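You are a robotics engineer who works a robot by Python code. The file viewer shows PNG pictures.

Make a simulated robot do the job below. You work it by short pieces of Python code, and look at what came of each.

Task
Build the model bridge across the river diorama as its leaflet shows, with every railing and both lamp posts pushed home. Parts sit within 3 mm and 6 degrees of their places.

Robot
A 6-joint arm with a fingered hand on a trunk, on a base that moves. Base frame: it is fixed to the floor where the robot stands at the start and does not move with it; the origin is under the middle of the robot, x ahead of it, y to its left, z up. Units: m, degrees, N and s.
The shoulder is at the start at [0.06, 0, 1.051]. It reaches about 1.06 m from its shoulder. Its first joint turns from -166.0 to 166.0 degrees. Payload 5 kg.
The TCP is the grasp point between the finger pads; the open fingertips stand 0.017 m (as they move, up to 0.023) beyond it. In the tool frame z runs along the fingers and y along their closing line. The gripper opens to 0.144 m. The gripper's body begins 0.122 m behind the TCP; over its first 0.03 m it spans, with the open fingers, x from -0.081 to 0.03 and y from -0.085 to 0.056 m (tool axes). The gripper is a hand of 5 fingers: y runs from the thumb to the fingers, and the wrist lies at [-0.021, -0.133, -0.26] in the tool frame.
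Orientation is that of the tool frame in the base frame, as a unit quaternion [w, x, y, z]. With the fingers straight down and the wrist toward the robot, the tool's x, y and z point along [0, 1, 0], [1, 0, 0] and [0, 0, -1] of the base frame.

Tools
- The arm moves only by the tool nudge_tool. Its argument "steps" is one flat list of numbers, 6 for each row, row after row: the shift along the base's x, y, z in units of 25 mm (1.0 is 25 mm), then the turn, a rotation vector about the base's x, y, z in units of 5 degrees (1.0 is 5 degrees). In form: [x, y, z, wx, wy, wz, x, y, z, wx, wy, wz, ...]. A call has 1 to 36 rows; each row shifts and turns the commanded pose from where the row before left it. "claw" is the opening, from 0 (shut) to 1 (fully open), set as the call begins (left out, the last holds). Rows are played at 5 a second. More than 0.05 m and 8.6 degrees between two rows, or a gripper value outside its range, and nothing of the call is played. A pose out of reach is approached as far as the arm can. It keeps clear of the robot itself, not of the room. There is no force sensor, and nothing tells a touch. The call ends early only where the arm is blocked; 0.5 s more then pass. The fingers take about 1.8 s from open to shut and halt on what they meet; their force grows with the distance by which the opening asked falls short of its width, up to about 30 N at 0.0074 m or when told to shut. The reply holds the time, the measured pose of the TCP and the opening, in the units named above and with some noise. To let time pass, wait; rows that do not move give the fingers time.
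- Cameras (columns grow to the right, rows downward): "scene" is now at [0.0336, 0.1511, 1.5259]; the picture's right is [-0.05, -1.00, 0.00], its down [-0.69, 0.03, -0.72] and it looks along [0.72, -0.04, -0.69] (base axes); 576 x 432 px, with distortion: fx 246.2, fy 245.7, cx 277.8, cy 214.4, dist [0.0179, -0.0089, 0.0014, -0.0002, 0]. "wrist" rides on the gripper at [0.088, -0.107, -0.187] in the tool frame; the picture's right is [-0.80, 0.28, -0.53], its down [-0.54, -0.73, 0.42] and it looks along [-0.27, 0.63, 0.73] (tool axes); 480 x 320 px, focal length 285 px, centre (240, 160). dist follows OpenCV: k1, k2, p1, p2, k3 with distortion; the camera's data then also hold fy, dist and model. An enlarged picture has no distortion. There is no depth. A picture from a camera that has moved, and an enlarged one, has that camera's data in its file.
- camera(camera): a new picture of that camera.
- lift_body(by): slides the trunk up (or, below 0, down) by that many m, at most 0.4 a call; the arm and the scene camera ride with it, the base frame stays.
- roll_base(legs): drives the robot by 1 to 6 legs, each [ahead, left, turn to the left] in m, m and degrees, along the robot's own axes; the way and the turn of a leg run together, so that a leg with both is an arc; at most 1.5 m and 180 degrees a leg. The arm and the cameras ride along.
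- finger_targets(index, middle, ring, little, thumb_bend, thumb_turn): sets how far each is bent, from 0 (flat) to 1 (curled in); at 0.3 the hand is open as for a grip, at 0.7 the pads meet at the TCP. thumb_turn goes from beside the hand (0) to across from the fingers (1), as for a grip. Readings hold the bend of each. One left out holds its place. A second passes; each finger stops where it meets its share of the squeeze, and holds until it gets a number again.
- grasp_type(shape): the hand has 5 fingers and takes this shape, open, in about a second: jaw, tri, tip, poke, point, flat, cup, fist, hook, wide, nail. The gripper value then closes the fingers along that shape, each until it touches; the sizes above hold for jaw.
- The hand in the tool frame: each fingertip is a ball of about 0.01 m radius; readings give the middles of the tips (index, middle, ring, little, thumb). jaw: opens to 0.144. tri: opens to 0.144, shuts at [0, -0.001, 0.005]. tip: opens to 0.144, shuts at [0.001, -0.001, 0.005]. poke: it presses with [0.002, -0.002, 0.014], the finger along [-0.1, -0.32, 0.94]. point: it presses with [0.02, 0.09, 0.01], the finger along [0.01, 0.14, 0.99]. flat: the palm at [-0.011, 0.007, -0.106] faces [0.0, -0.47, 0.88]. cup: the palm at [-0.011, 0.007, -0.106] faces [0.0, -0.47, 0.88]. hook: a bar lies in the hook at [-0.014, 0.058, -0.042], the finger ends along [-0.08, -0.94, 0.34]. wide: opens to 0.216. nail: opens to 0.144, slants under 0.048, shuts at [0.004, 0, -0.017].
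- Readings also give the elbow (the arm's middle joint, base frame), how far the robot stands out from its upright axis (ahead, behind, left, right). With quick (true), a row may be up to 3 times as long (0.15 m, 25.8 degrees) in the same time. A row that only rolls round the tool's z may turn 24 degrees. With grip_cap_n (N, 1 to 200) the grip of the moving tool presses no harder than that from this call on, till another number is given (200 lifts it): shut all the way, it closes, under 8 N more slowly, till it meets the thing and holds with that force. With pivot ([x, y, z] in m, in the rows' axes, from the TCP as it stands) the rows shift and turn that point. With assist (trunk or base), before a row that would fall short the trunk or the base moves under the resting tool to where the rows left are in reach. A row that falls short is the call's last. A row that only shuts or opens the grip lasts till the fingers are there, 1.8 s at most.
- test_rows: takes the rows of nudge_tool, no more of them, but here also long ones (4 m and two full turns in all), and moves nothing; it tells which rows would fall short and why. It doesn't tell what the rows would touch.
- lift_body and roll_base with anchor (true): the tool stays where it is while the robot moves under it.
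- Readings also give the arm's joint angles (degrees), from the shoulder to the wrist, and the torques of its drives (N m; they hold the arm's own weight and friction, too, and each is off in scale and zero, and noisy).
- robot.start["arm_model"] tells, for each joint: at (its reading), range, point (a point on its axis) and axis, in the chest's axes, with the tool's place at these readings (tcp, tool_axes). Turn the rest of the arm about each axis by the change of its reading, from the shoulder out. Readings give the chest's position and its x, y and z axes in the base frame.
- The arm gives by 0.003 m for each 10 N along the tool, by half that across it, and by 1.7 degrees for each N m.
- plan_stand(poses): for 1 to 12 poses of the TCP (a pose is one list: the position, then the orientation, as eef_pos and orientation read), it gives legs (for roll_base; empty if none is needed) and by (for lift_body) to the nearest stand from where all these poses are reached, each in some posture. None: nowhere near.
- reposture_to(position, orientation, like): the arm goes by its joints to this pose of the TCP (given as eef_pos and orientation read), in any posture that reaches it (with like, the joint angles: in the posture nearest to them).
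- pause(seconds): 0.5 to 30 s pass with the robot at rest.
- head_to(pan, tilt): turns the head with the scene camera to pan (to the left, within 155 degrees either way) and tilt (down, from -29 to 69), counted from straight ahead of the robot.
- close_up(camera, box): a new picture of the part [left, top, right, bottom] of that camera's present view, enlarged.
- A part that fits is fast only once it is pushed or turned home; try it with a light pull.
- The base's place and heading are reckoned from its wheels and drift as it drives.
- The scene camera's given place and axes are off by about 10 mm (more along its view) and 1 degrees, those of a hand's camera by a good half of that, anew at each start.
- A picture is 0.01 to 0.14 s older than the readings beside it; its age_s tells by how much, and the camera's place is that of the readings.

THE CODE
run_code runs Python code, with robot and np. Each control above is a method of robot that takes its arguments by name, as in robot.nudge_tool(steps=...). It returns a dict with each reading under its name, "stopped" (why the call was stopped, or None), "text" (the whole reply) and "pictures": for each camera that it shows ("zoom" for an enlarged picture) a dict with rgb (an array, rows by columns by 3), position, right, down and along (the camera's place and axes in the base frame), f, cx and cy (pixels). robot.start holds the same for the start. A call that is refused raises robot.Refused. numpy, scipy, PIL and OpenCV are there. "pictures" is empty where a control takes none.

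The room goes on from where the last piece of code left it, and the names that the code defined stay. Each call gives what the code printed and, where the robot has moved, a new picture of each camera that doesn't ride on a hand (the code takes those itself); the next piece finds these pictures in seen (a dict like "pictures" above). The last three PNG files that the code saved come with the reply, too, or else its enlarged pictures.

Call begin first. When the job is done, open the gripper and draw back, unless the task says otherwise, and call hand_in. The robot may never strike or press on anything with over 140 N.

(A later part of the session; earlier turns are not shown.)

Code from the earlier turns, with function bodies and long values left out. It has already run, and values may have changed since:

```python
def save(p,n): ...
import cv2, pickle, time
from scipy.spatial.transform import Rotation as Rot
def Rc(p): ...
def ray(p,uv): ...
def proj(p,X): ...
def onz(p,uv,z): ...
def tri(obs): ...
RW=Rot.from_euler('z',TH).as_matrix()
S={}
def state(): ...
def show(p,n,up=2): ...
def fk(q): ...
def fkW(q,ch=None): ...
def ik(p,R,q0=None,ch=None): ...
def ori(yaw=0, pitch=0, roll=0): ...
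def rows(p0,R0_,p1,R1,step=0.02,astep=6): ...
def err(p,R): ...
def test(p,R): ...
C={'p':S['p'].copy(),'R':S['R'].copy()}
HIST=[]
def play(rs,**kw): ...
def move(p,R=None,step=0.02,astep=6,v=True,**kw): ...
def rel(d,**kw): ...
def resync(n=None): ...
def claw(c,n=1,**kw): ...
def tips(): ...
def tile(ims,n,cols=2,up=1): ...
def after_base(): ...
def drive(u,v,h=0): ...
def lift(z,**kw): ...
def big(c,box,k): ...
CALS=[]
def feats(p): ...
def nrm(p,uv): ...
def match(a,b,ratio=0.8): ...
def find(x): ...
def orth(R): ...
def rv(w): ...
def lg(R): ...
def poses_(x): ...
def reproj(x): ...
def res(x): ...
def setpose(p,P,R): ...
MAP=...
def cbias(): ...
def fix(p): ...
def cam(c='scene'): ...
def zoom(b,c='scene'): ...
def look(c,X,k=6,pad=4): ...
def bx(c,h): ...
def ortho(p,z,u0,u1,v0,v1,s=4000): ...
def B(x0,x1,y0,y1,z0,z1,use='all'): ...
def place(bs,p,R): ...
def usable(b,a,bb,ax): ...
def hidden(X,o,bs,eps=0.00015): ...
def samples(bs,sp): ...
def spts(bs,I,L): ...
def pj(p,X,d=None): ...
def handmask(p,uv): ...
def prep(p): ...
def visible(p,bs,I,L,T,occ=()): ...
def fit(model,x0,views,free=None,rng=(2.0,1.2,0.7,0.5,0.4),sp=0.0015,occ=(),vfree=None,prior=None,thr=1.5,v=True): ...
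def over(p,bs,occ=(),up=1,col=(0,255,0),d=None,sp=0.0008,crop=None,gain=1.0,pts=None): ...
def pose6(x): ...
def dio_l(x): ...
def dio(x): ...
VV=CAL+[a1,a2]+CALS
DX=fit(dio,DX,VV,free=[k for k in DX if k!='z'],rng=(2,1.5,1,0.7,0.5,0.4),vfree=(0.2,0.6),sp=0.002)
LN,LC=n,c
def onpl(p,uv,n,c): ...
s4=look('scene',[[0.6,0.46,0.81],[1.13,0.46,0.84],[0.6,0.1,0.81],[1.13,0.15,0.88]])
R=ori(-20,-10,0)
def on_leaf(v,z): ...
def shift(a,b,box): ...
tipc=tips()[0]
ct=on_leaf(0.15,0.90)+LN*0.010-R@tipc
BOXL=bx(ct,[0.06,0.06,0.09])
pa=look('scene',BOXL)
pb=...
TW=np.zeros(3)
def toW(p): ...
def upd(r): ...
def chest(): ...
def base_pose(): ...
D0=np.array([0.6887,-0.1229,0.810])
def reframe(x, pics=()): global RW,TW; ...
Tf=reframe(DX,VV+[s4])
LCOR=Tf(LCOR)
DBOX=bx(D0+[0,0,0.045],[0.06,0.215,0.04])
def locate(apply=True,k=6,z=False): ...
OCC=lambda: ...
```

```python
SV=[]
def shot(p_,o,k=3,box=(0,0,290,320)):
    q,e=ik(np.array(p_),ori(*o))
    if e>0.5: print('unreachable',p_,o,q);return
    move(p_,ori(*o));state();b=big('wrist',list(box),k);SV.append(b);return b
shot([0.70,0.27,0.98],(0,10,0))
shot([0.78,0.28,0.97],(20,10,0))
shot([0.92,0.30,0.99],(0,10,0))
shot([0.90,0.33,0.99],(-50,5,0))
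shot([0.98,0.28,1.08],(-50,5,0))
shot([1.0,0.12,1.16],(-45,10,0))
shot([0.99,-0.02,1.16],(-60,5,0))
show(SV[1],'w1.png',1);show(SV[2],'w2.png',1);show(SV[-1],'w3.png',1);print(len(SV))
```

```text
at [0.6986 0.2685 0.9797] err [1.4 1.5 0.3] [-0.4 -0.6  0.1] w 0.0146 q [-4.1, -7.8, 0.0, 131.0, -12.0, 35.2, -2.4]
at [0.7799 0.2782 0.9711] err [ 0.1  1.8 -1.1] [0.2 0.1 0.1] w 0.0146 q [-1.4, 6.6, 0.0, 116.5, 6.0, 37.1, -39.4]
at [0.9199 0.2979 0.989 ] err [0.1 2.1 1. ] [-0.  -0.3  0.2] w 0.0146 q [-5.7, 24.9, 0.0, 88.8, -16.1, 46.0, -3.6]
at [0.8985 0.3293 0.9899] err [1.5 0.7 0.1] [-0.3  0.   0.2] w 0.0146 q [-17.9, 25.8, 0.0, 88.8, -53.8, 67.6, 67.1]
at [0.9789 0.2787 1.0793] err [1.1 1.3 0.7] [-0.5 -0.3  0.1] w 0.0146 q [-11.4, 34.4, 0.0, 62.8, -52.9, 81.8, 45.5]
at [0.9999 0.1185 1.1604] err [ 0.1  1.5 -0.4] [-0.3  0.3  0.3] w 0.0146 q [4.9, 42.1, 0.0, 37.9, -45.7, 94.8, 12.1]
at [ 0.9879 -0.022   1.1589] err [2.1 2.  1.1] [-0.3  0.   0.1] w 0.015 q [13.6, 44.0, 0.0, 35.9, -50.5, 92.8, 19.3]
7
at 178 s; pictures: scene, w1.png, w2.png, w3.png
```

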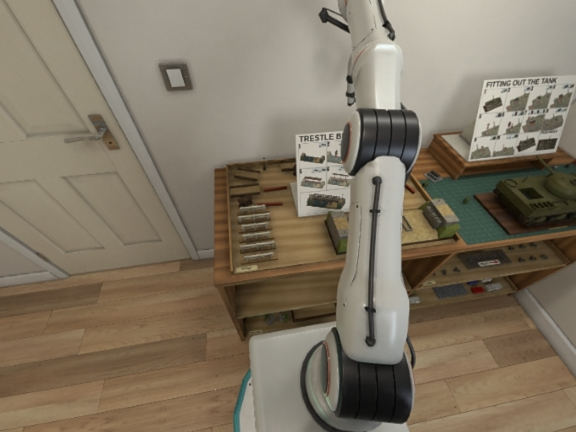

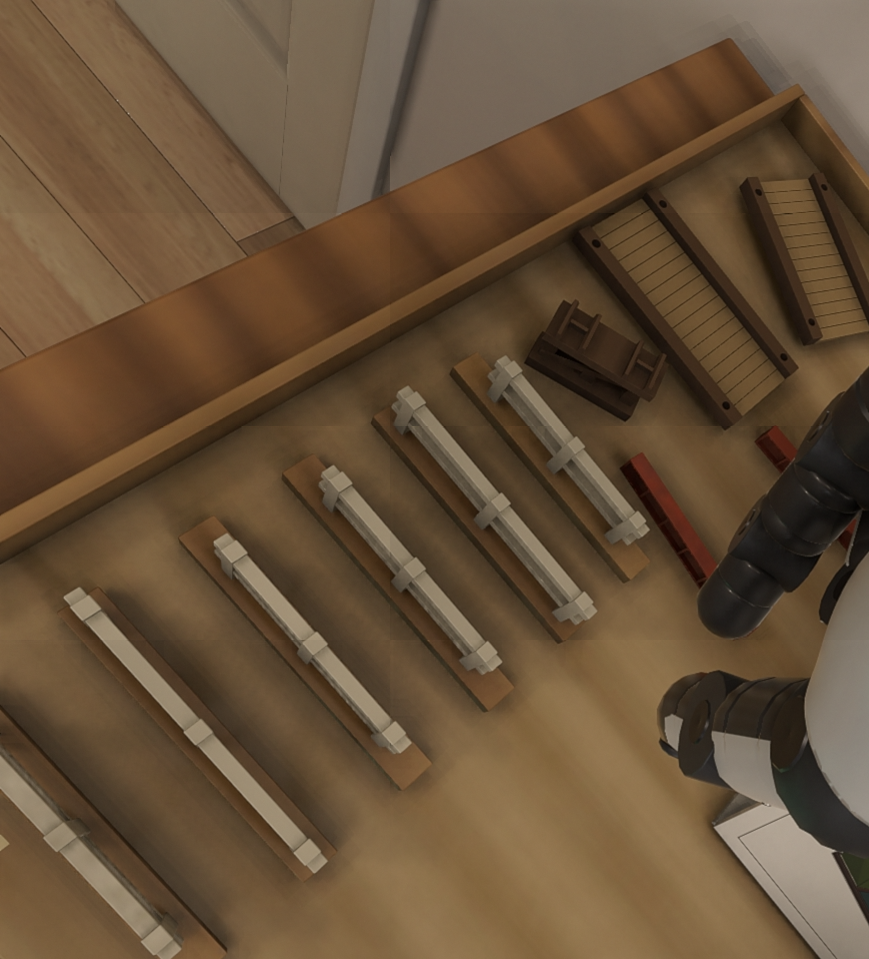

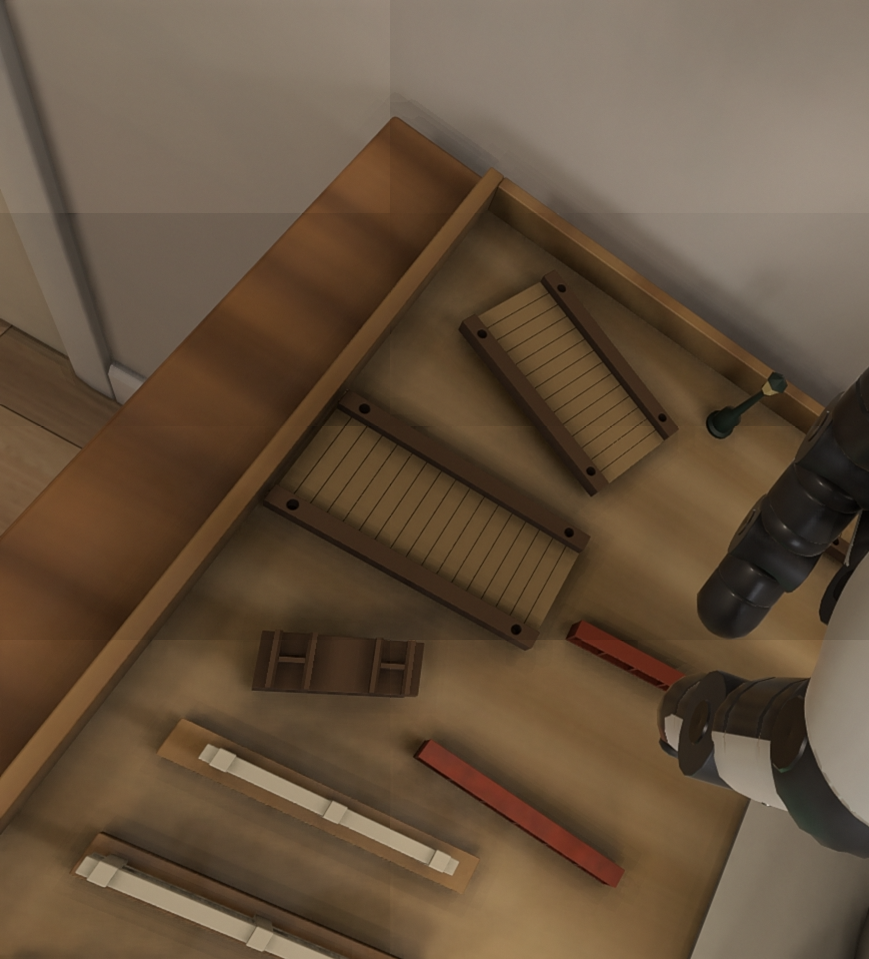

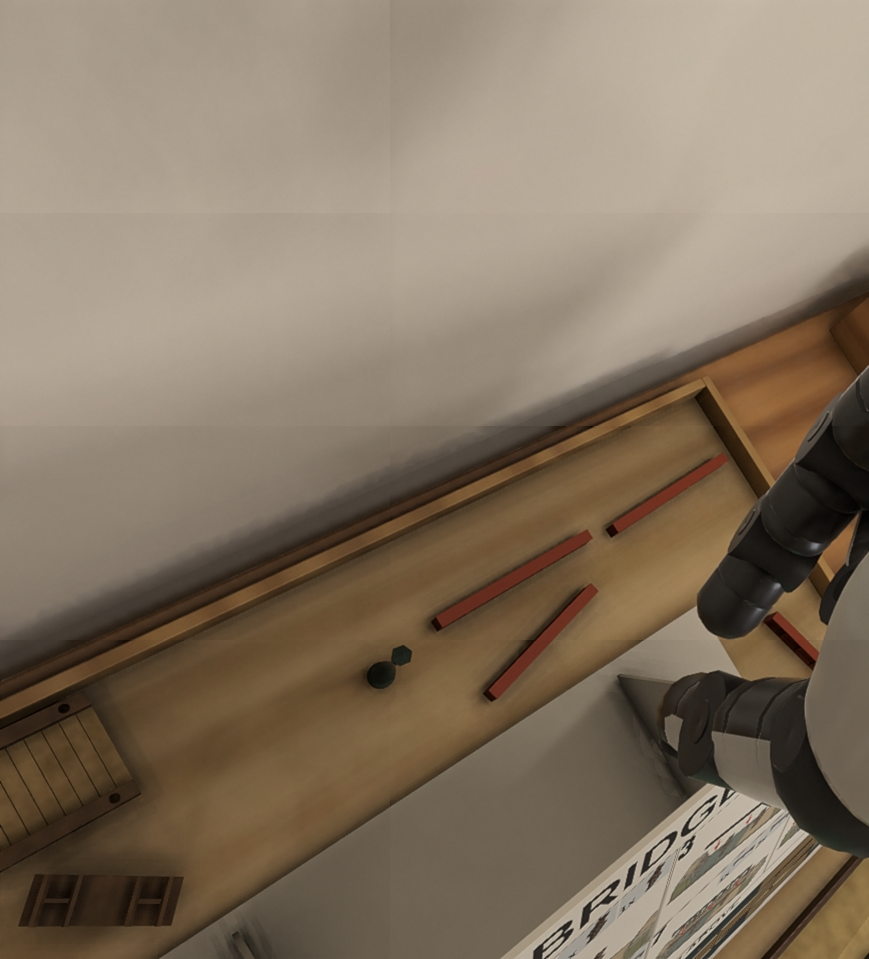

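```python
move([0.85,0.15,1.18],ori(-20,5,0))
ZT=0.810
def ends(p,a,b,z):
    A=onz(p,a,z);Bb=onz(p,b,z);d=A-Bb;c=(A+Bb)/2
    if d[1]<0: d=-d
    return dict(u=c[0]*1000,v=c[1]*1000,z=ZT*1000,yaw=float(np.degrees(np.arctan2(-d[0],d[1]))),L=np.linalg.norm(d)*1000)
def gird_l(x): return [B(-x['W']/2,x['W']/2,-x['L']/2,x['L']/2,0,x['H'],'tv')]
def gird(x): return place(gird_l(x),*pose6(x))
PT={}
for n,p,a,b_,z_ in [('g5',SV[2],(427,745),(619,879),.823),('g1',SV[6],(438,619),(590,534),.823),('g2',SV[6],(489,689),(594,587),.823),('g3',SV[6],(612,526),(724,457),.823),('g4',s4,(465,236),(612,238),.823),('g6',CALS[1],(945,400),(1038,473),.823)]:
    PT[n]=dict(ends(p,a,b_,z_),W=8,H=13);print(n,{k:round(float(v),1) for k,v in PT[n].items()})
def deck_l(x):
    w,l,k=x['W']/2,x['L']/2,x['K']
    return [B(-w+k,w-k,-l,l,0,x['T'],'t'),B(-w,-w+k,-l,l,0,x['H'],'tv'),B(w-k,w,-l,l,0,x['H'],'tv')]
def deck(x): return place(deck_l(x),*pose6(x))
for n,p,hs in [('dL',SV[2],[(364,408),(292,504),(569,532),(516,629)]),('dA',SV[2],[(561,288),(482,333),(662,417),(590,471)])]:
    H_=np.array([onz(p,h,.821) for h in hs]);print(n,H_,np.linalg.norm(H_[0]-H_[1]),np.linalg.norm(H_[0]-H_[2]))
    PT[n]=dict(ends(p,np.mean(hs[:2],0),np.mean(hs[2:],0),.821),W=52,K=9,T=6,H=11);PT[n]['L']+=19;PT[n]['u'],PT[n]['v']=H_.mean(0)[:2]*1000
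print(PT)
show(SV[3],'w1.png',1);show(SV[5],'w2.png',1)
```

```text
at [0.8485 0.1495 1.1789] err [1.5 0.5 1.1] [-0.   0.   0.1] w 0.015 q [6.3, 4.6, 0.0, 90.0, -26.2, 63.7, -0.1]
g5 {'u': 874.8, 'v': 283.4, 'z': 810.0, 'yaw': -7.7, 'L': 99.4, 'W': 8.0, 'H': 13.0}
g1 {'u': 1062.7, 'v': -127.5, 'z': 810.0, 'yaw': -0.2, 'L': 120.7, 'W': 8.0, 'H': 13.0}
g2 {'u': 1019.4, 'v': -120.1, 'z': 810.0, 'yaw': 11.4, 'L': 99.3, 'W': 8.0, 'H': 13.0}
g3 {'u': 1061.5, 'v': -266.9, 'z': 810.0, 'yaw': 1.7, 'L': 121.2, 'W': 8.0, 'H': 13.0}
g4 {'u': 954.8, 'v': 251.1, 'z': 810.0, 'yaw': 3.6, 'L': 96.6, 'W': 8.0, 'H': 13.0}
g6 {'u': 889.8, 'v': -299.7, 'z': 810.0, 'yaw': -74.7, 'L': 97.7, 'W': 8.0, 'H': 13.0}
dL [[0.9911 0.4276 0.821 ]
 [0.9397 0.4277 0.821 ]
 [0.9911 0.3231 0.821 ]
 [0.9396 0.3232 0.821 ]] 0.05145614024284795 0.10451860584283298
dA [[1.1021 0.3865 0.821 ]
 [1.0547 0.4054 0.821 ]
 [1.0716 0.3092 0.821 ]
 [1.0235 0.3283 0.821 ]] 0.05104737276576301 0.08309602925268565
{'g5': {'u': np.float64(874.8017065128432), 'v': np.float64(283.3953291516904), 'z': 810.0, 'yaw': -7.690624824930302, 'L': np.float64(99.44036559185413), 'W': 8, 'H': 13}, 'g1': {'u': np.float64(1062.6928918649662), 'v': np.float64(-127.47875844582515), 'z': 810.0, 'yaw': -0.2345396694126633, 'L': np.float64(120.71375288001573), 'W': 8, 'H': 13}, 'g2': {'u': np.float64(1019.4394158791727), 'v': np.float64(-120.09786613901403), 'z': 810.0, 'yaw': 11.372037915909605, 'L': np.float64(99.29444276654404), 'W': 8, 'H': 13}, 'g3': {'u': np.float64(1061.498978361608), 'v': np.float64(-266.8551968784177), 'z': 810.0, 'yaw': 1.7305011139045523, 'L': np.float64(121.1816534990771), 'W': 8, 'H': 13}, 'g4': {'u': np.float64(954.7854555522055), 'v': np.float64(251.0592633321334), 'z': 810.0, 'yaw': 3.629213185228655, 'L': np.float64(96.58611645326921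), 'W': 8, 'H': 13}, 'g6': {'u': np.float64(889.8145220029994), 'v': np.float64(-299.72038224505735), 'z': 810.0, 'yaw': -74.70178040264904, 'L': np.float64(97.67185364011844), 'W': 8, 'H': 13}, 'dL': {'u': np.float64(965.3769598343316), 'v': np.float64(375.407053748346), 'z': 810.0, 'yaw': 0.006277125525772014, 'L': np.float64(123.50570527945915), 'W': 52, 'K': 9, 'T': 6, 'H': 11}, 'dA': {'u': np.float64(1062.9910816997826), 'v': np.float64(357.3800371552375), 'z': 810.0, 'yaw': -21.770916410917753, 'L': np.float64(102.13350895581723), 'W': 52, 'K': 9, 'T': 6, 'H': 11}}
at 181 s; pictures: scene, w1.png, w2.png
```

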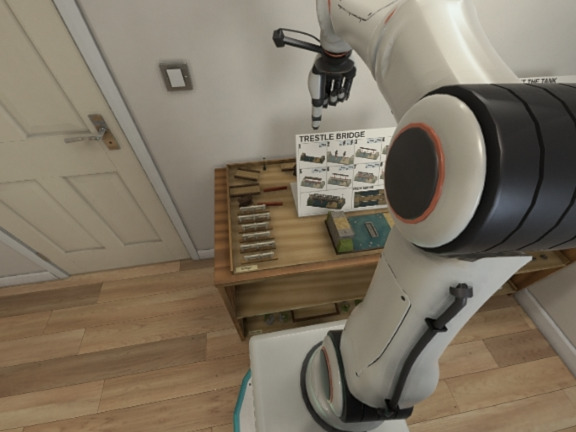

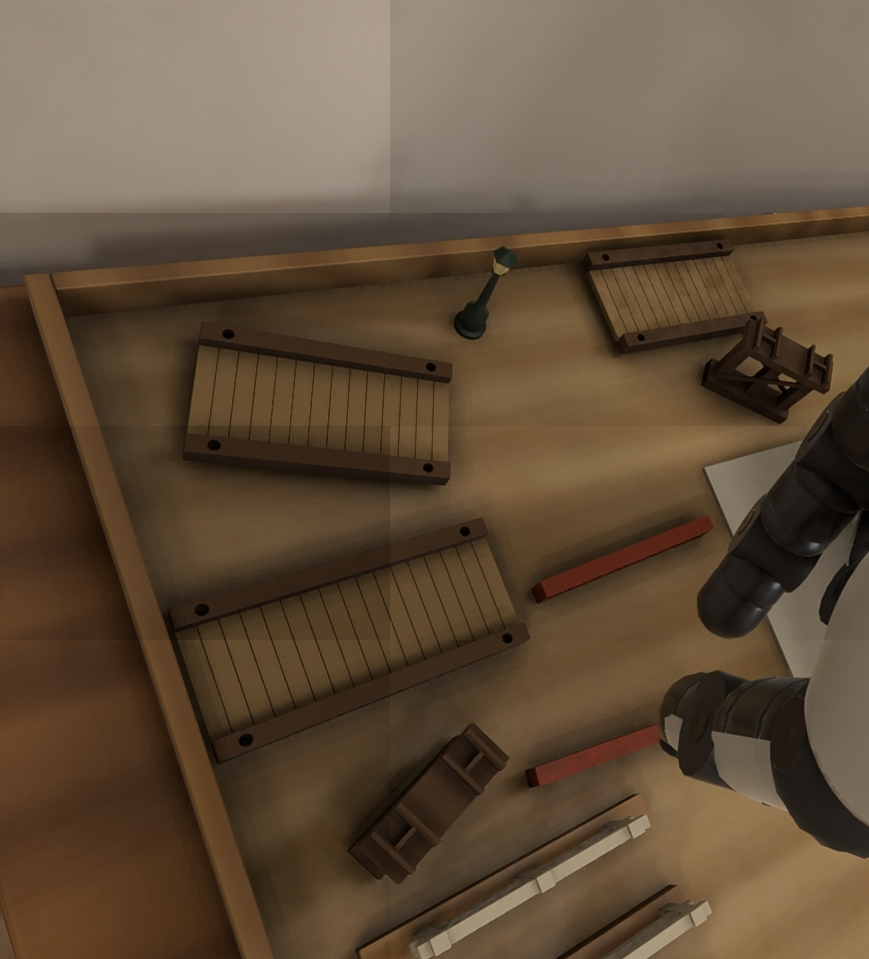

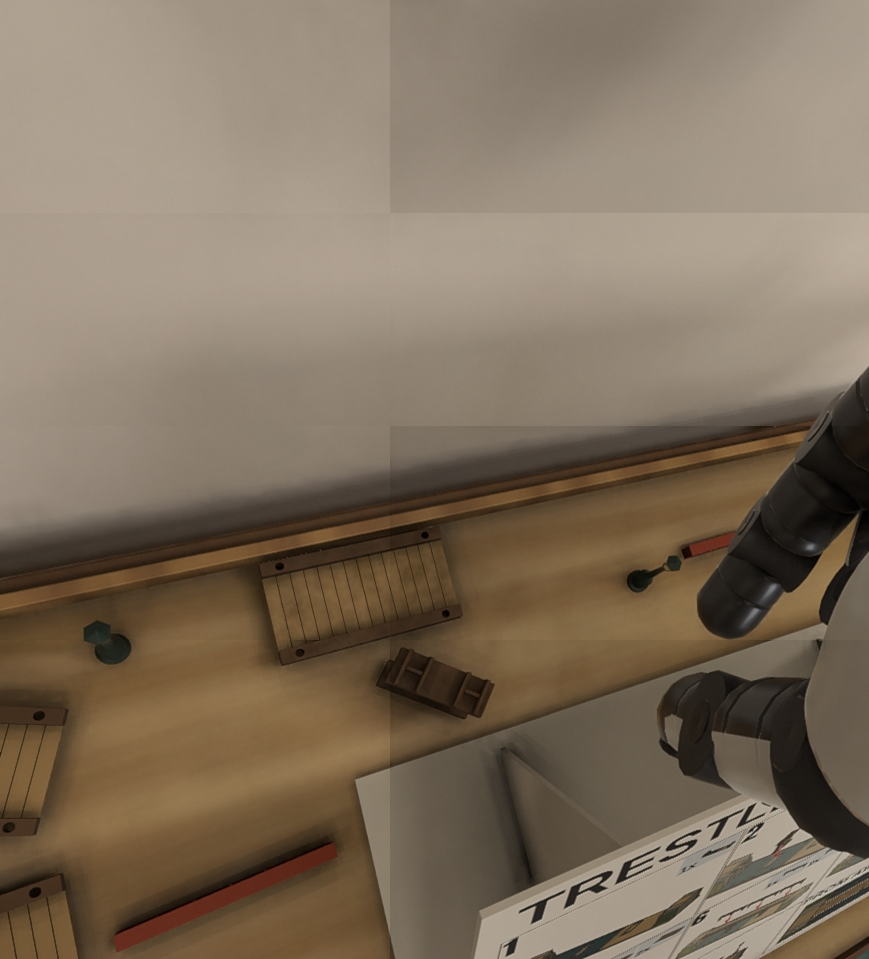

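```python
def near(x,views=None):
    X=np.array([x['u'],x['v'],x['z']+8])/1000;o=[]
    for p in (views or SV):
        uv=pj(p,X[None]);h,w=p['rgb'].shape[:2]
        if 0<uv[0,0]<w and 0<uv[0,1]<h and not handmask(p,uv)[0]: o.append(p)
    return o
for n in ['g5','g4']:
    print(n,len(near(PT[n])));PT[n]=fit(gird,PT[n],near(PT[n]),rng=(3,2,1.2,0.7,0.5),vfree=(0.3,1))
H_=np.array([onz(SV[5],h,.821) for h in [(280,567),(300,652),(425,535),(446,613)]]);PT['dB']=dict(PT['dA']);PT['dB'].update(ends(SV[5],(290,609.5),(435.5,574),.821));PT['dB']['L']=102
for n in ['dL','dA','dB']:
    PT[n].update(W=60);print(n,len(near(PT[n])));PT[n]=fit(deck,PT[n],near(PT[n]),rng=(3,2,1.2,0.7,0.5),vfree=(0.3,1))
print(tri([(SV[2],(262,631)),(SV[3],(402,883))]),tri([(SV[2],(424,643)),(SV[3],(472,724))]),tri([(SV[2],(417,696)),(SV[3],(508,759))]))
print('tB',tri([(SV[5],(402,647)),(SV[6],(34,875))]),tri([(SV[5],(494,685)),(SV[6],(184,878))]),tri([(SV[5],(480,718)),(SV[6],(173,926))]))
print('lamp1',tri([(SV[5],(97,633)),(SV[3],(504,253)),(SV[2],(778,380))]),onz(SV[5],(113,648),.812),'lamp2',tri([(SV[5],(673,563)),(SV[6],(401,655))]),onz(SV[6],(381,675),.812))
print('trayBL top outer',tri([(SV[2],(495,169)),(SV[3],(24,275)),(SV[1],(801,85))]),'shelfBL',tri([(SV[2],(396,118)),(SV[1],(731,38))]),'trayBR',onz(SV[6],(707,378),0.835),'plateBL',tri([(SV[5],(355,780)),(SV[3],(704,467))]))
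tile([over(SV[3],deck(PT['dL'])+gird(PT['g4']),crop=15,up=1.5,gain=1.5),over(SV[1],deck(PT['dL']),crop=15,up=2,gain=1.5)],'o1.png')
```

```text
g5 4
{'u': '874.06±0.35', 'v': '284.05±0.38', 'z': '810.52±21.22', 'yaw': '-6.81±0.11', 'L': '99.78±0.41', 'W': '8.00±0.10', 'H': '13.52±21.22'} n 529 inl 0.96
g4 5
{'u': '954.69±0.30', 'v': '251.52±0.45', 'z': '810.21±21.22', 'yaw': '1.87±0.10', 'L': '95.44±0.66', 'W': '8.03±0.09', 'H': '13.21±21.22'} n 705 inl 0.96
dL 5
{'u': '963.66±0.34', 'v': '375.60±0.24', 'z': '813.03±17.33', 'yaw': '-0.13±0.05', 'L': '122.48±0.22', 'W': '58.48±0.13', 'K': '7.85±0.06', 'T': '7.07±17.32', 'H': '12.97±17.32'} n 2517 inl 0.93
dA 5
{'u': '1059.92±0.50', 'v': '357.79±0.27', 'z': '813.12±17.33', 'yaw': '-21.65±0.07', 'L': '101.58±0.21', 'W': '58.54±0.15', 'K': '7.88±0.08', 'T': '7.13±17.32', 'H': '12.99±17.32'} n 2102 inl 0.95
dB 3
{'u': '1089.90±0.51', 'v': '152.96±0.75', 'z': '812.07±17.34', 'yaw': '-0.46±0.09', 'L': '101.45±0.37', 'W': '60.41±0.24', 'K': '9.68±0.11', 'T': '9.39±17.33', 'H': '9.68±17.33'} n 1535 inl 0.74
(array([0.8786, 0.4063, 0.904 ]), [3.3, 3.3]) (array([0.9108, 0.3566, 0.8458]), [0.5, 0.5]) (array([0.8928, 0.3485, 0.8448]), [0.4, 0.4])
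tB (array([1.0489, 0.1469, 0.8594]), [0.5, 0.5]) (array([1.0132, 0.1035, 0.857 ]), [0.3, 0.3]) (array([0.9979, 0.1156, 0.8553]), [0.1, 0.1])
lamp1 (array([1.0937, 0.2778, 0.8739]), [0.9, 0.9, 0.1]) [1.0938 0.2773 0.812 ] lamp2 (array([ 1.0518, -0.0257,  0.8682]), [0.2, 0.2]) [ 1.0514 -0.0249  0.812 ]
trayBL top outer (array([1.1301, 0.4452, 0.8331]), [1.1, 1.5, 0.7]) shelfBL (array([1.1419, 0.5011, 0.8047]), [0.5, 0.5]) trayBR [ 1.125  -0.3469  0.835 ] plateBL (array([0.9872, 0.1813, 0.8135]), [0.2, 0.2])
at 181 s; pictures: o1.png
```

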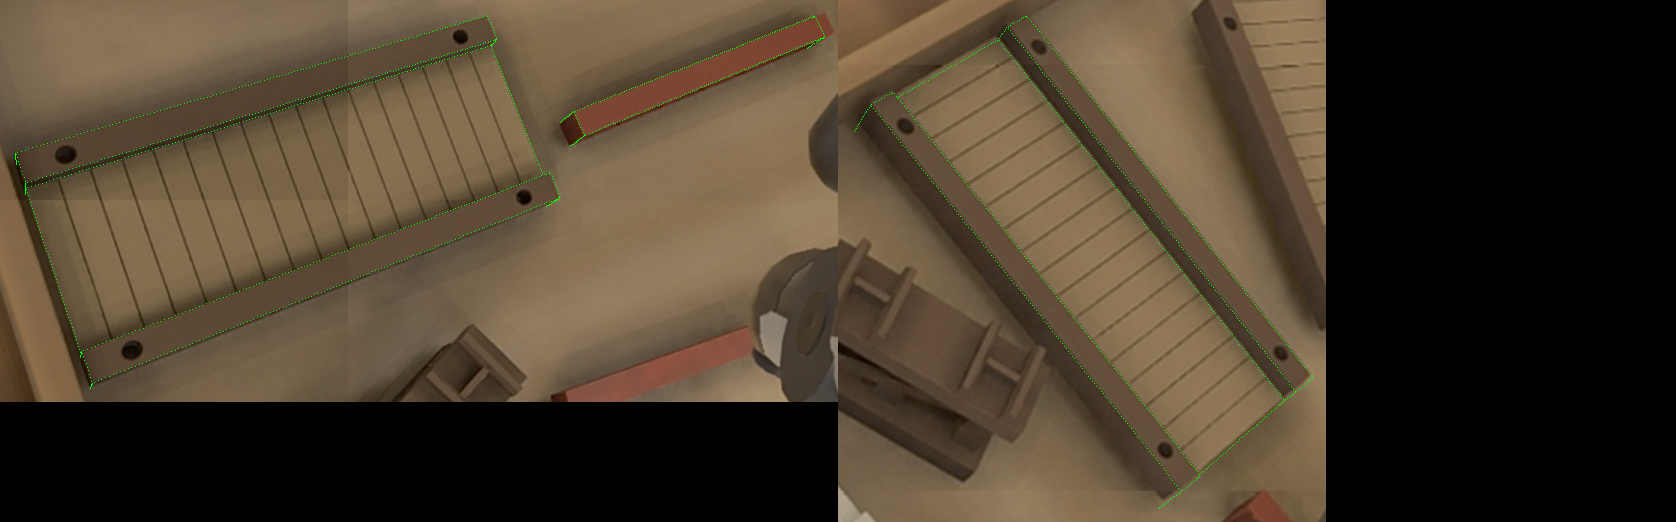

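```python
ZT=0.8105
print('holder',[onz(SV[2],uv,0.818) for uv in [(479,859),(463,893),(186,719),(158,754)]])
print('plate',onz(SV[5],(355,780),.8135),onz(SV[6],(697,604),.8135),onz(SV[6],(160,958),.8135),'ribs',onz(SV[5],(503,748),.8135),onz(SV[6],(618,676),.8135))
def hand_sph(w=0.02):
    s=[]
    def cap(a,b,r0,r1,n=4):
        for t in np.linspace(0,1,n): s.append(np.r_[np.array(a)*(1-t)+np.array(b)*t,r0+(r1-r0)*t])
    cap((0,0.01+w/2,0.006),(0.008,0.035+w/4,-0.035),0.010,0.013);cap((0.008,0.035+w/4,-0.035),(0.017,0.04,-0.09),0.013,0.017)
    cap((0,-0.01-w/2,0.004),(0,-0.04-w/3,-0.04),0.010,0.014);cap((0,-0.04-w/3,-0.04),(0.0,-0.06,-0.12),0.015,0.028)
    for x_,z_ in((-0.015,-0.032),(-0.04,-0.038),(-0.066,-0.05)): cap((x_,0.025,z_),(x_,0.042,z_-0.06),0.015,0.016,3)
    for x_ in(0.008,-0.025,-0.056): cap((x_,0.03,-0.11),(x_*0.6-0.01,-0.06,-0.17),0.027,0.03)
    cap((-0.021,-0.075,-0.183),(-0.021,-0.11,-0.23),0.045,0.055,2);cap((0.092,-0.11,-0.19),(0,-0.09,-0.2),0.022,0.015)
    return np.array(s)
LEAF=dict(du=0.004,dv=0.0,yaw=0.)
def leaf_boxes(L=None):
    L=L or LEAF;Rb=Rot.from_euler('y',30,degrees=True).as_matrix()
    bs=[dict(c=np.array([-0.0205,0,0.1335]),h=np.array([0.002,0.21,0.15]),R=Rb,use='all'),dict(c=np.array([0.002,0,0.0015]),h=np.array([0.1,0.21,0.0015]),R=np.eye(3),use='all')]
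    for s in(-1,1): bs.append(dict(c=np.array([0.035,s*0.125,0.07]),h=np.array([0.02,0.002,0.08]),R=Rot.from_euler('y',-22,degrees=True).as_matrix(),use='none'))
    return place(bs,np.array([0.8825+L['du'],-0.026+L['dv'],ZT]),Rot.from_euler('z',L['yaw'],degrees=True).as_matrix())
WALL=[B(1152,1300,-1500,1500,0,2500)]
TRAY=[B(1123,1130,-347,445,805,834),B(590,1130,438,445,805,834),B(590,1130,-347,-340,805,834)]
def bdist(sp,bs):
    d=[]
    for b in bs:
        l=np.abs((sp[:,:3]-b['c'])@b['R'])-b['h'];d.append(np.linalg.norm(np.maximum(l,0),axis=1)+np.minimum(l.max(1),0)-sp[:,3])
    return np.min(d)
def arm_sph(q,ch=None):
    _,_,P=fkW(q,ch);s=[np.r_[P[4],0.075]]
    for t in np.linspace(0,1,8): s.append(np.r_[P[3]*(1-t)+P[4]*t,0.058])
    for t in np.linspace(0,1,6): s.append(np.r_[P[1]*(1-t)+P[2]*t,0.085])
    return np.array(s)
def tool_sph(p,R,w=0.02):
    h=hand_sph(w);return np.c_[h[:,:3]@R.T+p,h[:,3]]
def chest_at(u,v,z,h=0): return np.array([u,v,z]),Rot.from_euler('z',h,degrees=True).as_matrix()
QD=np.array([0,30,0,80,0,50,-15.])
def search(p,L,bases,yaws,pits,rolls=(0,),w=0.02,top=4):
    out=[];lb=leaf_boxes(L)
    for o in [(a,b_,c_) for a in yaws for b_ in pits for c_ in rolls]:
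        R=ori(*o);ts=tool_sph(np.array(p),R,w);dh=bdist(ts,lb);dw=bdist(ts,WALL)
        if min(dh,dw)<0.0: continue
        for b_ in bases:
            ch=chest_at(*b_);wr=np.array(p)+R@[-0.021,-0.133,-0.26]
            if np.linalg.norm(wr-ch[0]-ch[1]@[0.06,0,0])>0.755: continue
            q0=QD.copy();q0[4]=o[0]*0.8;q0[6]=-15-o[0]*1.2
            q,e=ik(np.array(p),R,q0,ch)
            if e>0.5: continue
            da=bdist(arm_sph(q,ch),lb+WALL);out.append((round(min(dh,dw,da)*1000),o,b_,round(dh*1000),round(dw*1000),round(da*1000),q.round(0).tolist()))
    out.sort(key=lambda t:-t[0])
    for t in out[:top]: print('  ',t)
    if not out: print('   none')
    return out
BL=[(0.23,0.2,1.17),(0.23,0.4,1.17)];BR=[(0.23,-0.25,1.17),(0.23,-0.45,1.17)]
L0=dict(LEAF);LR=dict(LEAF,dv=-0.09);LL=dict(LEAF,dv=0.09)
print('tB 0');search([1.024,0.130,0.85],L0,BL,(-20,-35,-50,-65),(0,-10,10));
print('tB R');search([1.024,0.130,0.85],LR,BL,(-20,-35,-50,-65),(0,));
print('lamp2 0');search([1.052,-0.025,0.85],L0,BL,(-45,-60,-75,-90),(0,-20,-40),(0,-15,15));
print('lamp2 R');search([1.052,-0.025,0.85],LR,BL,(-45,-60,-75,-90),(0,-20,-40),(0,-15,15));
print('g3 0');search([1.062,-0.29,0.828],L0,BR,(0,15,30),(0,),(0,-15,15));
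print('g3 L');search([1.062,-0.267,0.828],LL,BR,(0,15,30),(0,));
print('g1 L');search([1.062,-0.175,0.828],LL,BR,(0,15,30,45),(0,),(0,-15,15));
print('g2 L');search([1.027,-0.158,0.828],LL,BR,(0,15,30,45),(0,),(0,-15,15));
```

```text
holder [array([0.8528, 0.2914, 0.818 ]), array([0.8397, 0.2911, 0.818 ]), array([0.8536, 0.413 , 0.818 ]), array([0.8399, 0.4138, 0.818 ])]
plate [0.987  0.1812 0.8135] [ 0.9785 -0.238   0.8135] [0.9869 0.1268 0.8135] ribs [0.9751 0.0972 0.8135] [ 0.9691 -0.1536  0.8135]
tB 0
   (8, (-65, -10, 0), (0.23, 0.2, 1.17), 8, 82, 23, [-7.0, 57.0, 0.0, 76.0, -79.0, 60.0, 100.0])
   (8, (-65, -10, 0), (0.23, 0.4, 1.17), 8, 82, 23, [11.0, 58.0, 0.0, 74.0, -81.0, 46.0, 96.0])
tB R
   (44, (-65, 0, 0), (0.23, 0.2, 1.17), 44, 69, 77, [-4.0, 56.0, 0.0, 73.0, -64.0, 56.0, 87.0])
   (44, (-65, 0, 0), (0.23, 0.4, 1.17), 44, 69, 77, [13.0, 59.0, 0.0, 67.0, -60.0, 46.0, 74.0])
   (34, (-50, 0, 0), (0.23, 0.2, 1.17), 34, 72, 56, [-2.0, 52.0, 0.0, 80.0, -65.0, 41.0, 83.0])
   (34, (-50, 0, 0), (0.23, 0.4, 1.17), 34, 72, 56, [16.0, 56.0, 0.0, 73.0, -56.0, 31.0, 64.0])
lamp2 0
   (8, (-90, -40, 15), (0.23, 0.4, 1.17), 13, 38, 8, [14.0, 81.0, 0.0, 49.0, -118.0, 74.0, 120.0])
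   (7, (-60, 0, -15), (0.23, 0.2, 1.17), 33, 13, 7, [7.0, 73.0, 0.0, 41.0, -64.0, 72.0, 49.0])
   (3, (-60, -40, -15), (0.23, 0.4, 1.17), 25, 52, 3, [14.0, 79.0, 0.0, 52.0, -121.0, 68.0, 101.0])
   (3, (-75, -40, 0), (0.23, 0.4, 1.17), 19, 43, 3, [14.0, 79.0, 0.0, 51.0, -118.0, 70.0, 110.0])
lamp2 R
   (41, (-60, -40, -15), (0.23, 0.2, 1.17), 41, 52, 75, [-3.0, 75.0, 0.0, 60.0, -117.0, 84.0, 98.0])
   (41, (-60, -40, -15), (0.23, 0.4, 1.17), 41, 52, 78, [14.0, 79.0, 0.0, 52.0, -121.0, 68.0, 101.0])
   (40, (-75, -40, 0), (0.23, 0.2, 1.17), 40, 43, 75, [-3.0, 75.0, 0.0, 59.0, -114.0, 86.0, 108.0])
   (40, (-75, -40, 0), (0.23, 0.4, 1.17), 40, 43, 78, [14.0, 79.0, 0.0, 51.0, -118.0, 70.0, 110.0])
g3 0
   (10, (15, 0, 15), (0.23, -0.25, 1.17), 27, 10, 99, [13.0, 64.0, 0.0, 63.0, 42.0, 42.0, -74.0])
   (10, (15, 0, 15), (0.23, -0.45, 1.17), 27, 10, 99, [-3.0, 61.0, 0.0, 69.0, 47.0, 27.0, -59.0])
   (8, (0, 0, 15), (0.23, -0.25, 1.17), 8, 32, 67, [11.0, 59.0, 0.0, 74.0, 52.0, 26.0, -63.0])
   (8, (0, 0, 15), (0.23, -0.45, 1.17), 8, 32, 67, [-6.0, 57.0, 0.0, 76.0, 43.0, 13.0, -35.0])
g3 L
   (24, (0, 0, 0), (0.23, -0.25, 1.17), 24, 32, 68, [3.0, 55.0, 0.0, 78.0, 9.0, 12.0, -17.0])
   (24, (0, 0, 0), (0.23, -0.45, 1.17), 24, 32, 68, [-14.0, 58.0, 0.0, 72.0, -37.0, 18.0, 38.0])
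   (16, (15, 0, 0), (0.23, -0.25, 1.17), 41, 16, 102, [6.0, 57.0, 0.0, 74.0, 38.0, 22.0, -65.0])
   (16, (15, 0, 0), (0.23, -0.45, 1.17), 41, 16, 102, [-11.0, 58.0, 0.0, 72.0, 6.0, 15.0, -17.0])
g1 L
   (7, (15, 0, 15), (0.23, -0.25, 1.17), 7, 10, 74, [4.0, 61.0, 0.0, 69.0, 47.0, 33.0, -67.0])
   (7, (15, 0, 15), (0.23, -0.45, 1.17), 7, 10, 74, [-13.0, 64.0, 0.0, 64.0, 36.0, 23.0, -38.0])
   (5, (0, 0, 15), (0.23, -0.25, 1.17), 5, 32, 42, [1.0, 57.0, 0.0, 77.0, 53.0, 17.0, -53.0])
   (5, (0, 0, 15), (0.23, -0.45, 1.17), 5, 32, 42, [-16.0, 61.0, 0.0, 70.0, 6.0, 12.0, 10.0])
g2 L
   (14, (45, 0, 15), (0.23, -0.25, 1.17), 26, 14, 82, [5.0, 68.0, 0.0, 55.0, 32.0, 61.0, -91.0])
   (14, (45, 0, 15), (0.23, -0.45, 1.17), 26, 14, 82, [-11.0, 70.0, 0.0, 51.0, 34.0, 51.0, -74.0])
   (11, (30, 0, 15), (0.23, -0.25, 1.17), 11, 27, 80, [4.0, 61.0, 0.0, 69.0, 44.0, 44.0, -83.0])
   (11, (30, 0, 15), (0.23, -0.45, 1.17), 11, 27, 80, [-13.0, 63.0, 0.0, 64.0, 43.0, 33.0, -62.0])
at 181 s; pictures: none, as the robot has not moved
```

```python
LR4=dict(LEAF,dv=-0.035);LL=dict(LEAF,dv=0.10,du=0)
print('tB 0');search([1.024,0.130,0.86],L0,BL,(-40,),(0,-10,10),(0,-10,-20,-30));
print('tB R');search([1.024,0.130,0.86],LR4,BL,(-40,),(0,-10,10),(0,-10,-20,-30));
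print('g1 L');search([1.062,-0.165,0.828],LL,BR,(0,10,20),(0,),(15,20,25));
print('g2 L');search([1.025,-0.15,0.828],LL,BR,(11,25,),(0,),(15,20,25));
def tres_l(x):
    H=x['H'];bs=[B(-x['Fx'],x['Fx'],-x['Fy'],x['Fy'],0,x['Fz'],'all'),B(-x['Cx'],x['Cx'],-x['Cy'],x['Cy'],H-x['Ct'],H,'all')]
    for s in(-1,1):
        bs.append(B(s*18,s*24,-3,3,x['Fz'],H-x['Ct'],'none'))
        for k in(-1,1): bs.append(B(s*17+k*4.5,s*17+k*6.9,-x['Cy']+1,x['Cy']-1,H,H+4,'none'))
    return bs
def tres(x): return place(tres_l(x),*pose6(x))
TD=dict(Fx=28,Fy=8,Fz=8,Cx=29,Cy=10,Ct=5)
PT['tA']=dict(TD,u=890.,v=378.5,z=810.5,yaw=114.,H=35);PT['tB']=dict(TD,u=1023.5,v=131.,z=810.5,yaw=50.6,H=47)
for n in('tA','tB'):
    vs=near(PT[n],SV+[s4]);print(n,len(vs));PT[n]=fit(tres,PT[n],vs,free=['u','v','yaw','H']+list(TD),rng=(2.5,2,1.2,0.7,0.5),vfree=(0.3,1),thr=1.0)
tile([over(p,tres(PT[n]),crop=20,up=3,gain=1.8) for n,p in [('tA',SV[1]),('tA',SV[2]),('tA',SV[0]),('tB',SV[3]),('tB',SV[4]),('tB',SV[5])]],'o1.png',3)
```

```text
tB 0
   (37, (-40, 0, -30), (0.23, 0.2, 1.17), 37, 38, 55, [-8.0, 67.0, 0.0, 55.0, -74.0, 75.0, 44.0])
   (37, (-40, 0, -30), (0.23, 0.4, 1.17), 37, 38, 55, [8.0, 66.0, 0.0, 55.0, -73.0, 61.0, 39.0])
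   (34, (-40, -10, -30), (0.23, 0.2, 1.17), 34, 51, 69, [-11.0, 65.0, 0.0, 63.0, -86.0, 73.0, 60.0])
   (34, (-40, -10, -30), (0.23, 0.4, 1.17), 34, 51, 69, [6.0, 63.0, 0.0, 65.0, -89.0, 58.0, 61.0])
tB R
   (37, (-40, 0, -20), (0.23, 0.2, 1.17), 37, 49, 53, [-6.0, 59.0, 0.0, 67.0, -69.0, 61.0, 56.0])
   (37, (-40, 0, -20), (0.23, 0.4, 1.17), 37, 49, 53, [11.0, 61.0, 0.0, 63.0, -66.0, 49.0, 46.0])
   (37, (-40, 0, -30), (0.23, 0.2, 1.17), 37, 38, 83, [-8.0, 67.0, 0.0, 55.0, -74.0, 75.0, 44.0])
   (37, (-40, 0, -30), (0.23, 0.4, 1.17), 37, 38, 83, [8.0, 66.0, 0.0, 55.0, -73.0, 61.0, 39.0])
g1 L
   (16, (0, 0, 25), (0.23, -0.25, 1.17), 16, 32, 83, [4.0, 59.0, 0.0, 76.0, 68.0, 27.0, -68.0])
   (16, (0, 0, 25), (0.23, -0.45, 1.17), 16, 32, 83, [-14.0, 62.0, 0.0, 71.0, 63.0, 14.0, -43.0])
   (15, (10, 0, 20), (0.23, -0.25, 1.17), 16, 15, 85, [4.0, 61.0, 0.0, 71.0, 54.0, 32.0, -67.0])
   (15, (10, 0, 20), (0.23, -0.45, 1.17), 16, 15, 85, [-13.0, 64.0, 0.0, 65.0, 45.0, 21.0, -40.0])
g2 L
   (22, (25, 0, 25), (0.23, -0.25, 1.17), 22, 28, 114, [6.0, 64.0, 0.0, 66.0, 48.0, 51.0, -80.0])
   (22, (25, 0, 25), (0.23, -0.45, 1.17), 22, 28, 114, [-11.0, 65.0, 0.0, 64.0, 53.0, 38.0, -65.0])
   (19, (25, 0, 20), (0.23, -0.25, 1.17), 19, 31, 95, [5.0, 61.0, 0.0, 70.0, 49.0, 44.0, -80.0])
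   (19, (25, 0, 20), (0.23, -0.45, 1.17), 19, 31, 95, [-12.0, 63.0, 0.0, 66.0, 50.0, 32.0, -61.0])
tA 5
{'u': '891.08±0.27', 'v': '377.94±0.25', 'yaw': '113.82±0.12', 'H': '31.86±0.27', 'Fx': '28.35±0.10', 'Fy': '7.90±0.08', 'Fz': '7.58±0.26', 'Cx': '28.38±0.07', 'Cy': '10.62±0.05', 'Ct': '0.00±0.21'} n 1705 inl 0.69
tB 5
{'u': '1023.75±0.30', 'v': '131.11±0.33', 'yaw': '50.76±0.18', 'H': '49.80±0.33', 'Fx': '27.87±0.17', 'Fy': '7.89±0.13', 'Fz': '7.58±0.34', 'Cx': '27.86±0.10', 'Cy': '9.99±0.07', 'Ct': '5.29±0.37'} n 1106 inl 0.74
at 181 s; pictures: o1.png
```

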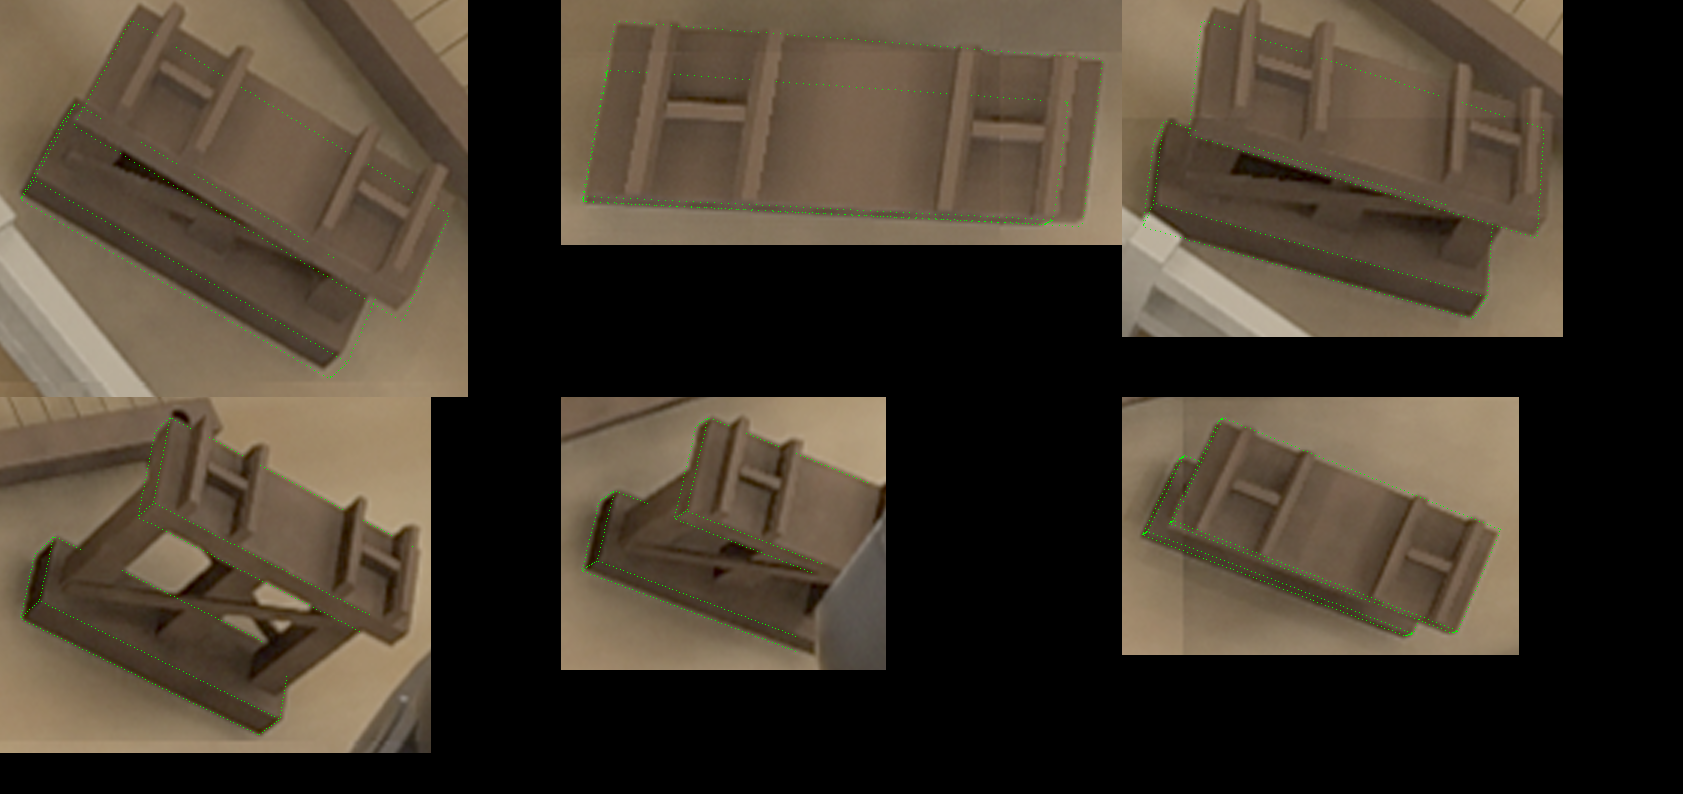

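```python
TD=dict(Fx=28,Fy=8,Fz=7.7,Cx=28,Cy=10,Ct=5.3)
PT['tA'].update(TD,H=36.5);PT['tB'].update(TD,H=50)
PT['tA']=fit(tres,PT['tA'],near(PT['tA'],SV+[s4]),free=['u','v','yaw','H'],rng=(1.5,1,0.7,0.5),vfree=(0.3,1),thr=1.0)
def cbias():
    if len(HIST)==0: return np.zeros(6)
    H_=[HIST[0]]
    for h in HIST[1:]:
        if np.abs(h[:3]-H_[-1][:3]).max()>0.25: H_.append(h)
    return np.mean(H_[-10:],0)
def est():
    b=cbias();return C['p']-b[:3]/1000,rv(-np.radians(b[3:]))@C['R']
def path_ok(p,R,obst=None,w=0.03,n=8):
    q=np.array(S['r']['joint angles']);obst=obst or leaf_boxes()+WALL;dm=9;w_=lg(R@C['R'].T);j6=99
    for t in np.linspace(0,1,n+1)[1:]:
        pp=C['p']*(1-t)+np.array(p)*t;RR=rv(w_*t)@C['R'];q2,e=ik(pp,RR,q)
        if e>1 or np.abs(q2-q).max()>60: return False,f'IK fails at {t:.2f} q={q2.round(0)} e={e:.1f}'
        q=q2;j6=min(j6,abs(q[5]));dm=min(dm,bdist(tool_sph(pp,RR,w),obst),bdist(arm_sph(q),obst))
    return dm>0.004 and j6>6,f'clear {dm*1000:.0f} mm, min|J6| {j6:.0f}, q={q.round(0)}'
def go(p,R=None,chk=True,**kw):
    b=cbias();R=est()[1] if R is None else R
    if chk:
        ok,msg=path_ok(p,R)
        if not ok: raise RuntimeError('path: '+msg)
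    r=move(np.array(p)+b[:3]/1000,rv(np.radians(b[3:]))@R,**kw)
    if r['stopped']: raise RuntimeError('stopped: '+str(r['stopped']))
    return r
def opening(w,**kw):
    r=claw(np.clip(w/0.144,0,1),**kw);return r
def mid(): t=tips();return (t[0]+t[4])/2
def cen(x,l=(0,0,0)): p,R=pose6(x);return p+R@np.array(l)/1000
x=PT['tA'];RG=ori(x['yaw']-90,0,0);G=cen(x,(0,0,33.6))
go([0.85,0.33,1.05],ori(10,0,0));opening(0.036);print(tips()[[0,4]])
go(G-RG@mid()+[0,0,0.035],RG)
pw=look('wrist',bx(G-[0,0,0.015],[0.035,0.035,0.05]),4);ps=look('scene',bx(G,[0.04,0.04,0.05]))
PT['tA']=fit(tres,PT['tA'],[pw,ps],free=['u','v','yaw'],rng=(2,1.2,0.7,0.5),vfree=(0.3,1),thr=1.0)
tw=lambda:tips()[[0,4]]@est()[1].T+est()[0]
tile([over(pw,tres(PT['tA']),gain=1.5,pts=tw()),over(ps,tres(PT['tA']),gain=1.5,pts=tw())],'o1.png')
```

```text
{'u': '890.90±0.26', 'v': '378.28±0.25', 'yaw': '113.84±0.14', 'H': '36.33±0.16'} n 1389 inl 0.79
at [0.8506 0.3286 1.0497] err [0.5 2.8 0.7] [-0.1 -0.3  0.3] w 0.015 q [-8.2, 5.9, 0.0, 108.1, -6.8, 33.8, -11.6]
[[-0.0005  0.0279  0.0046]
 [-0.0001 -0.0294  0.0043]]
at [0.8911 0.378  0.8832] err [1.4 2.4 0.8] [-0.1 -0.3  0.1] w 0.0365 q [-9.3, 26.9, 0.0, 105.6, 33.3, 16.6, -52.5]
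{'u': '891.33±0.43', 'v': '378.86±0.39', 'yaw': '113.85±0.21'} n 483 inl 0.73
at 187 s; pictures: scene, o1.png
```

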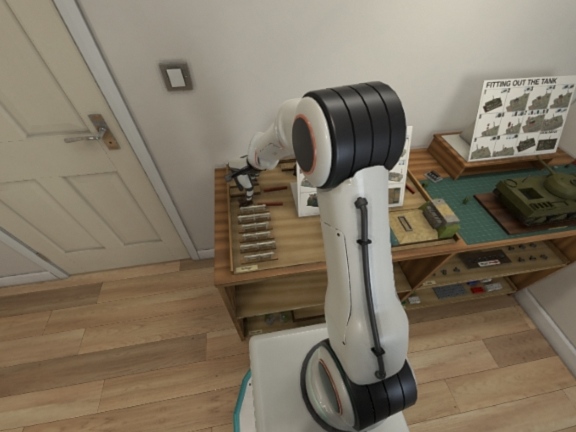

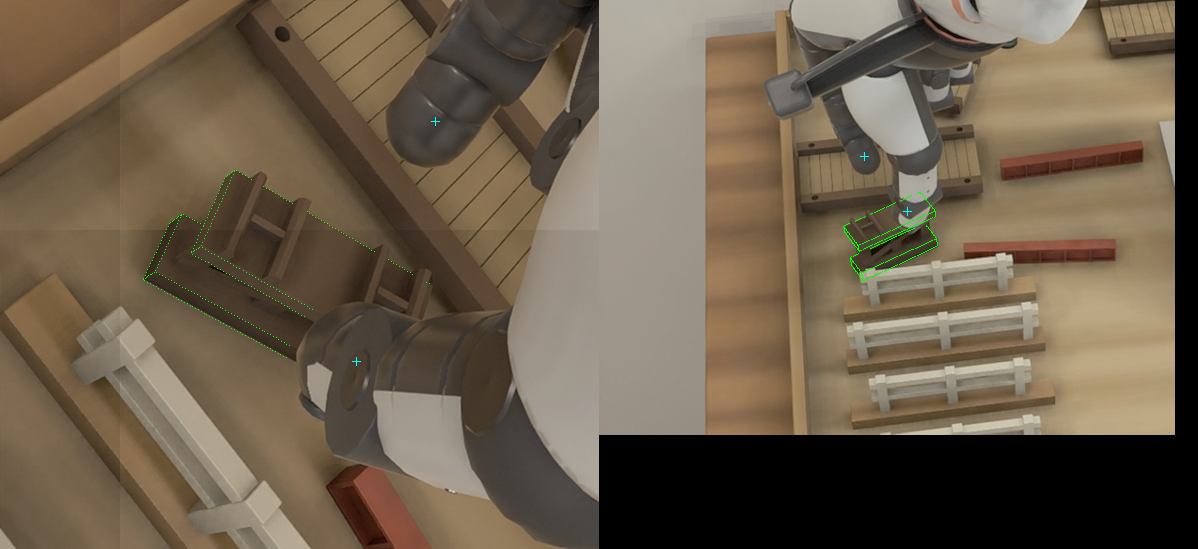

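```python
opening(0.029);print(tips()[[0,4]])
x=PT['tA'];G=cen(x,(0,0,33.6))
go(G-RG@mid()+[0,0,0.012],RG,step=0.008);go(G-RG@mid(),RG,step=0.004)
NB=[150,130,290,280]
p1=big('wrist',NB,4)
r=claw(0,grip_cap_n=8);print(r['grip_width'],tips()[[0,4]]);state();print(tips()[[0,4]])
p2=big('wrist',NB,4)
tile([over(p1,tres(PT['tA']),gain=1.5),over(p2,tres(PT['tA']),gain=1.5)],'o1.png')
```

```text
[[ 0.0005  0.0245  0.006 ]
 [-0.0002 -0.026   0.0042]]
at [0.8918 0.3785 0.8611] err [1.2 2.2 0.6] [-0.1 -0.3  0.1] w 0.027 q [-9.4, 29.1, 0.0, 105.9, 40.8, 14.4, -58.9]
at [0.8922 0.378  0.8499] err [ 0.9  2.8 -0.1] [-0.2 -0.3  0.1] w 0.027 q [-9.4, 30.3, 0.0, 105.9, 45.3, 13.4, -63.1]
0.0145 [[ 0.0018  0.0163  0.0059]
 [ 0.0008 -0.0206  0.0042]]
[[ 0.0018  0.0163  0.0059]
 [ 0.0008 -0.0206  0.0042]]
at 192 s; pictures: scene, o1.png
```

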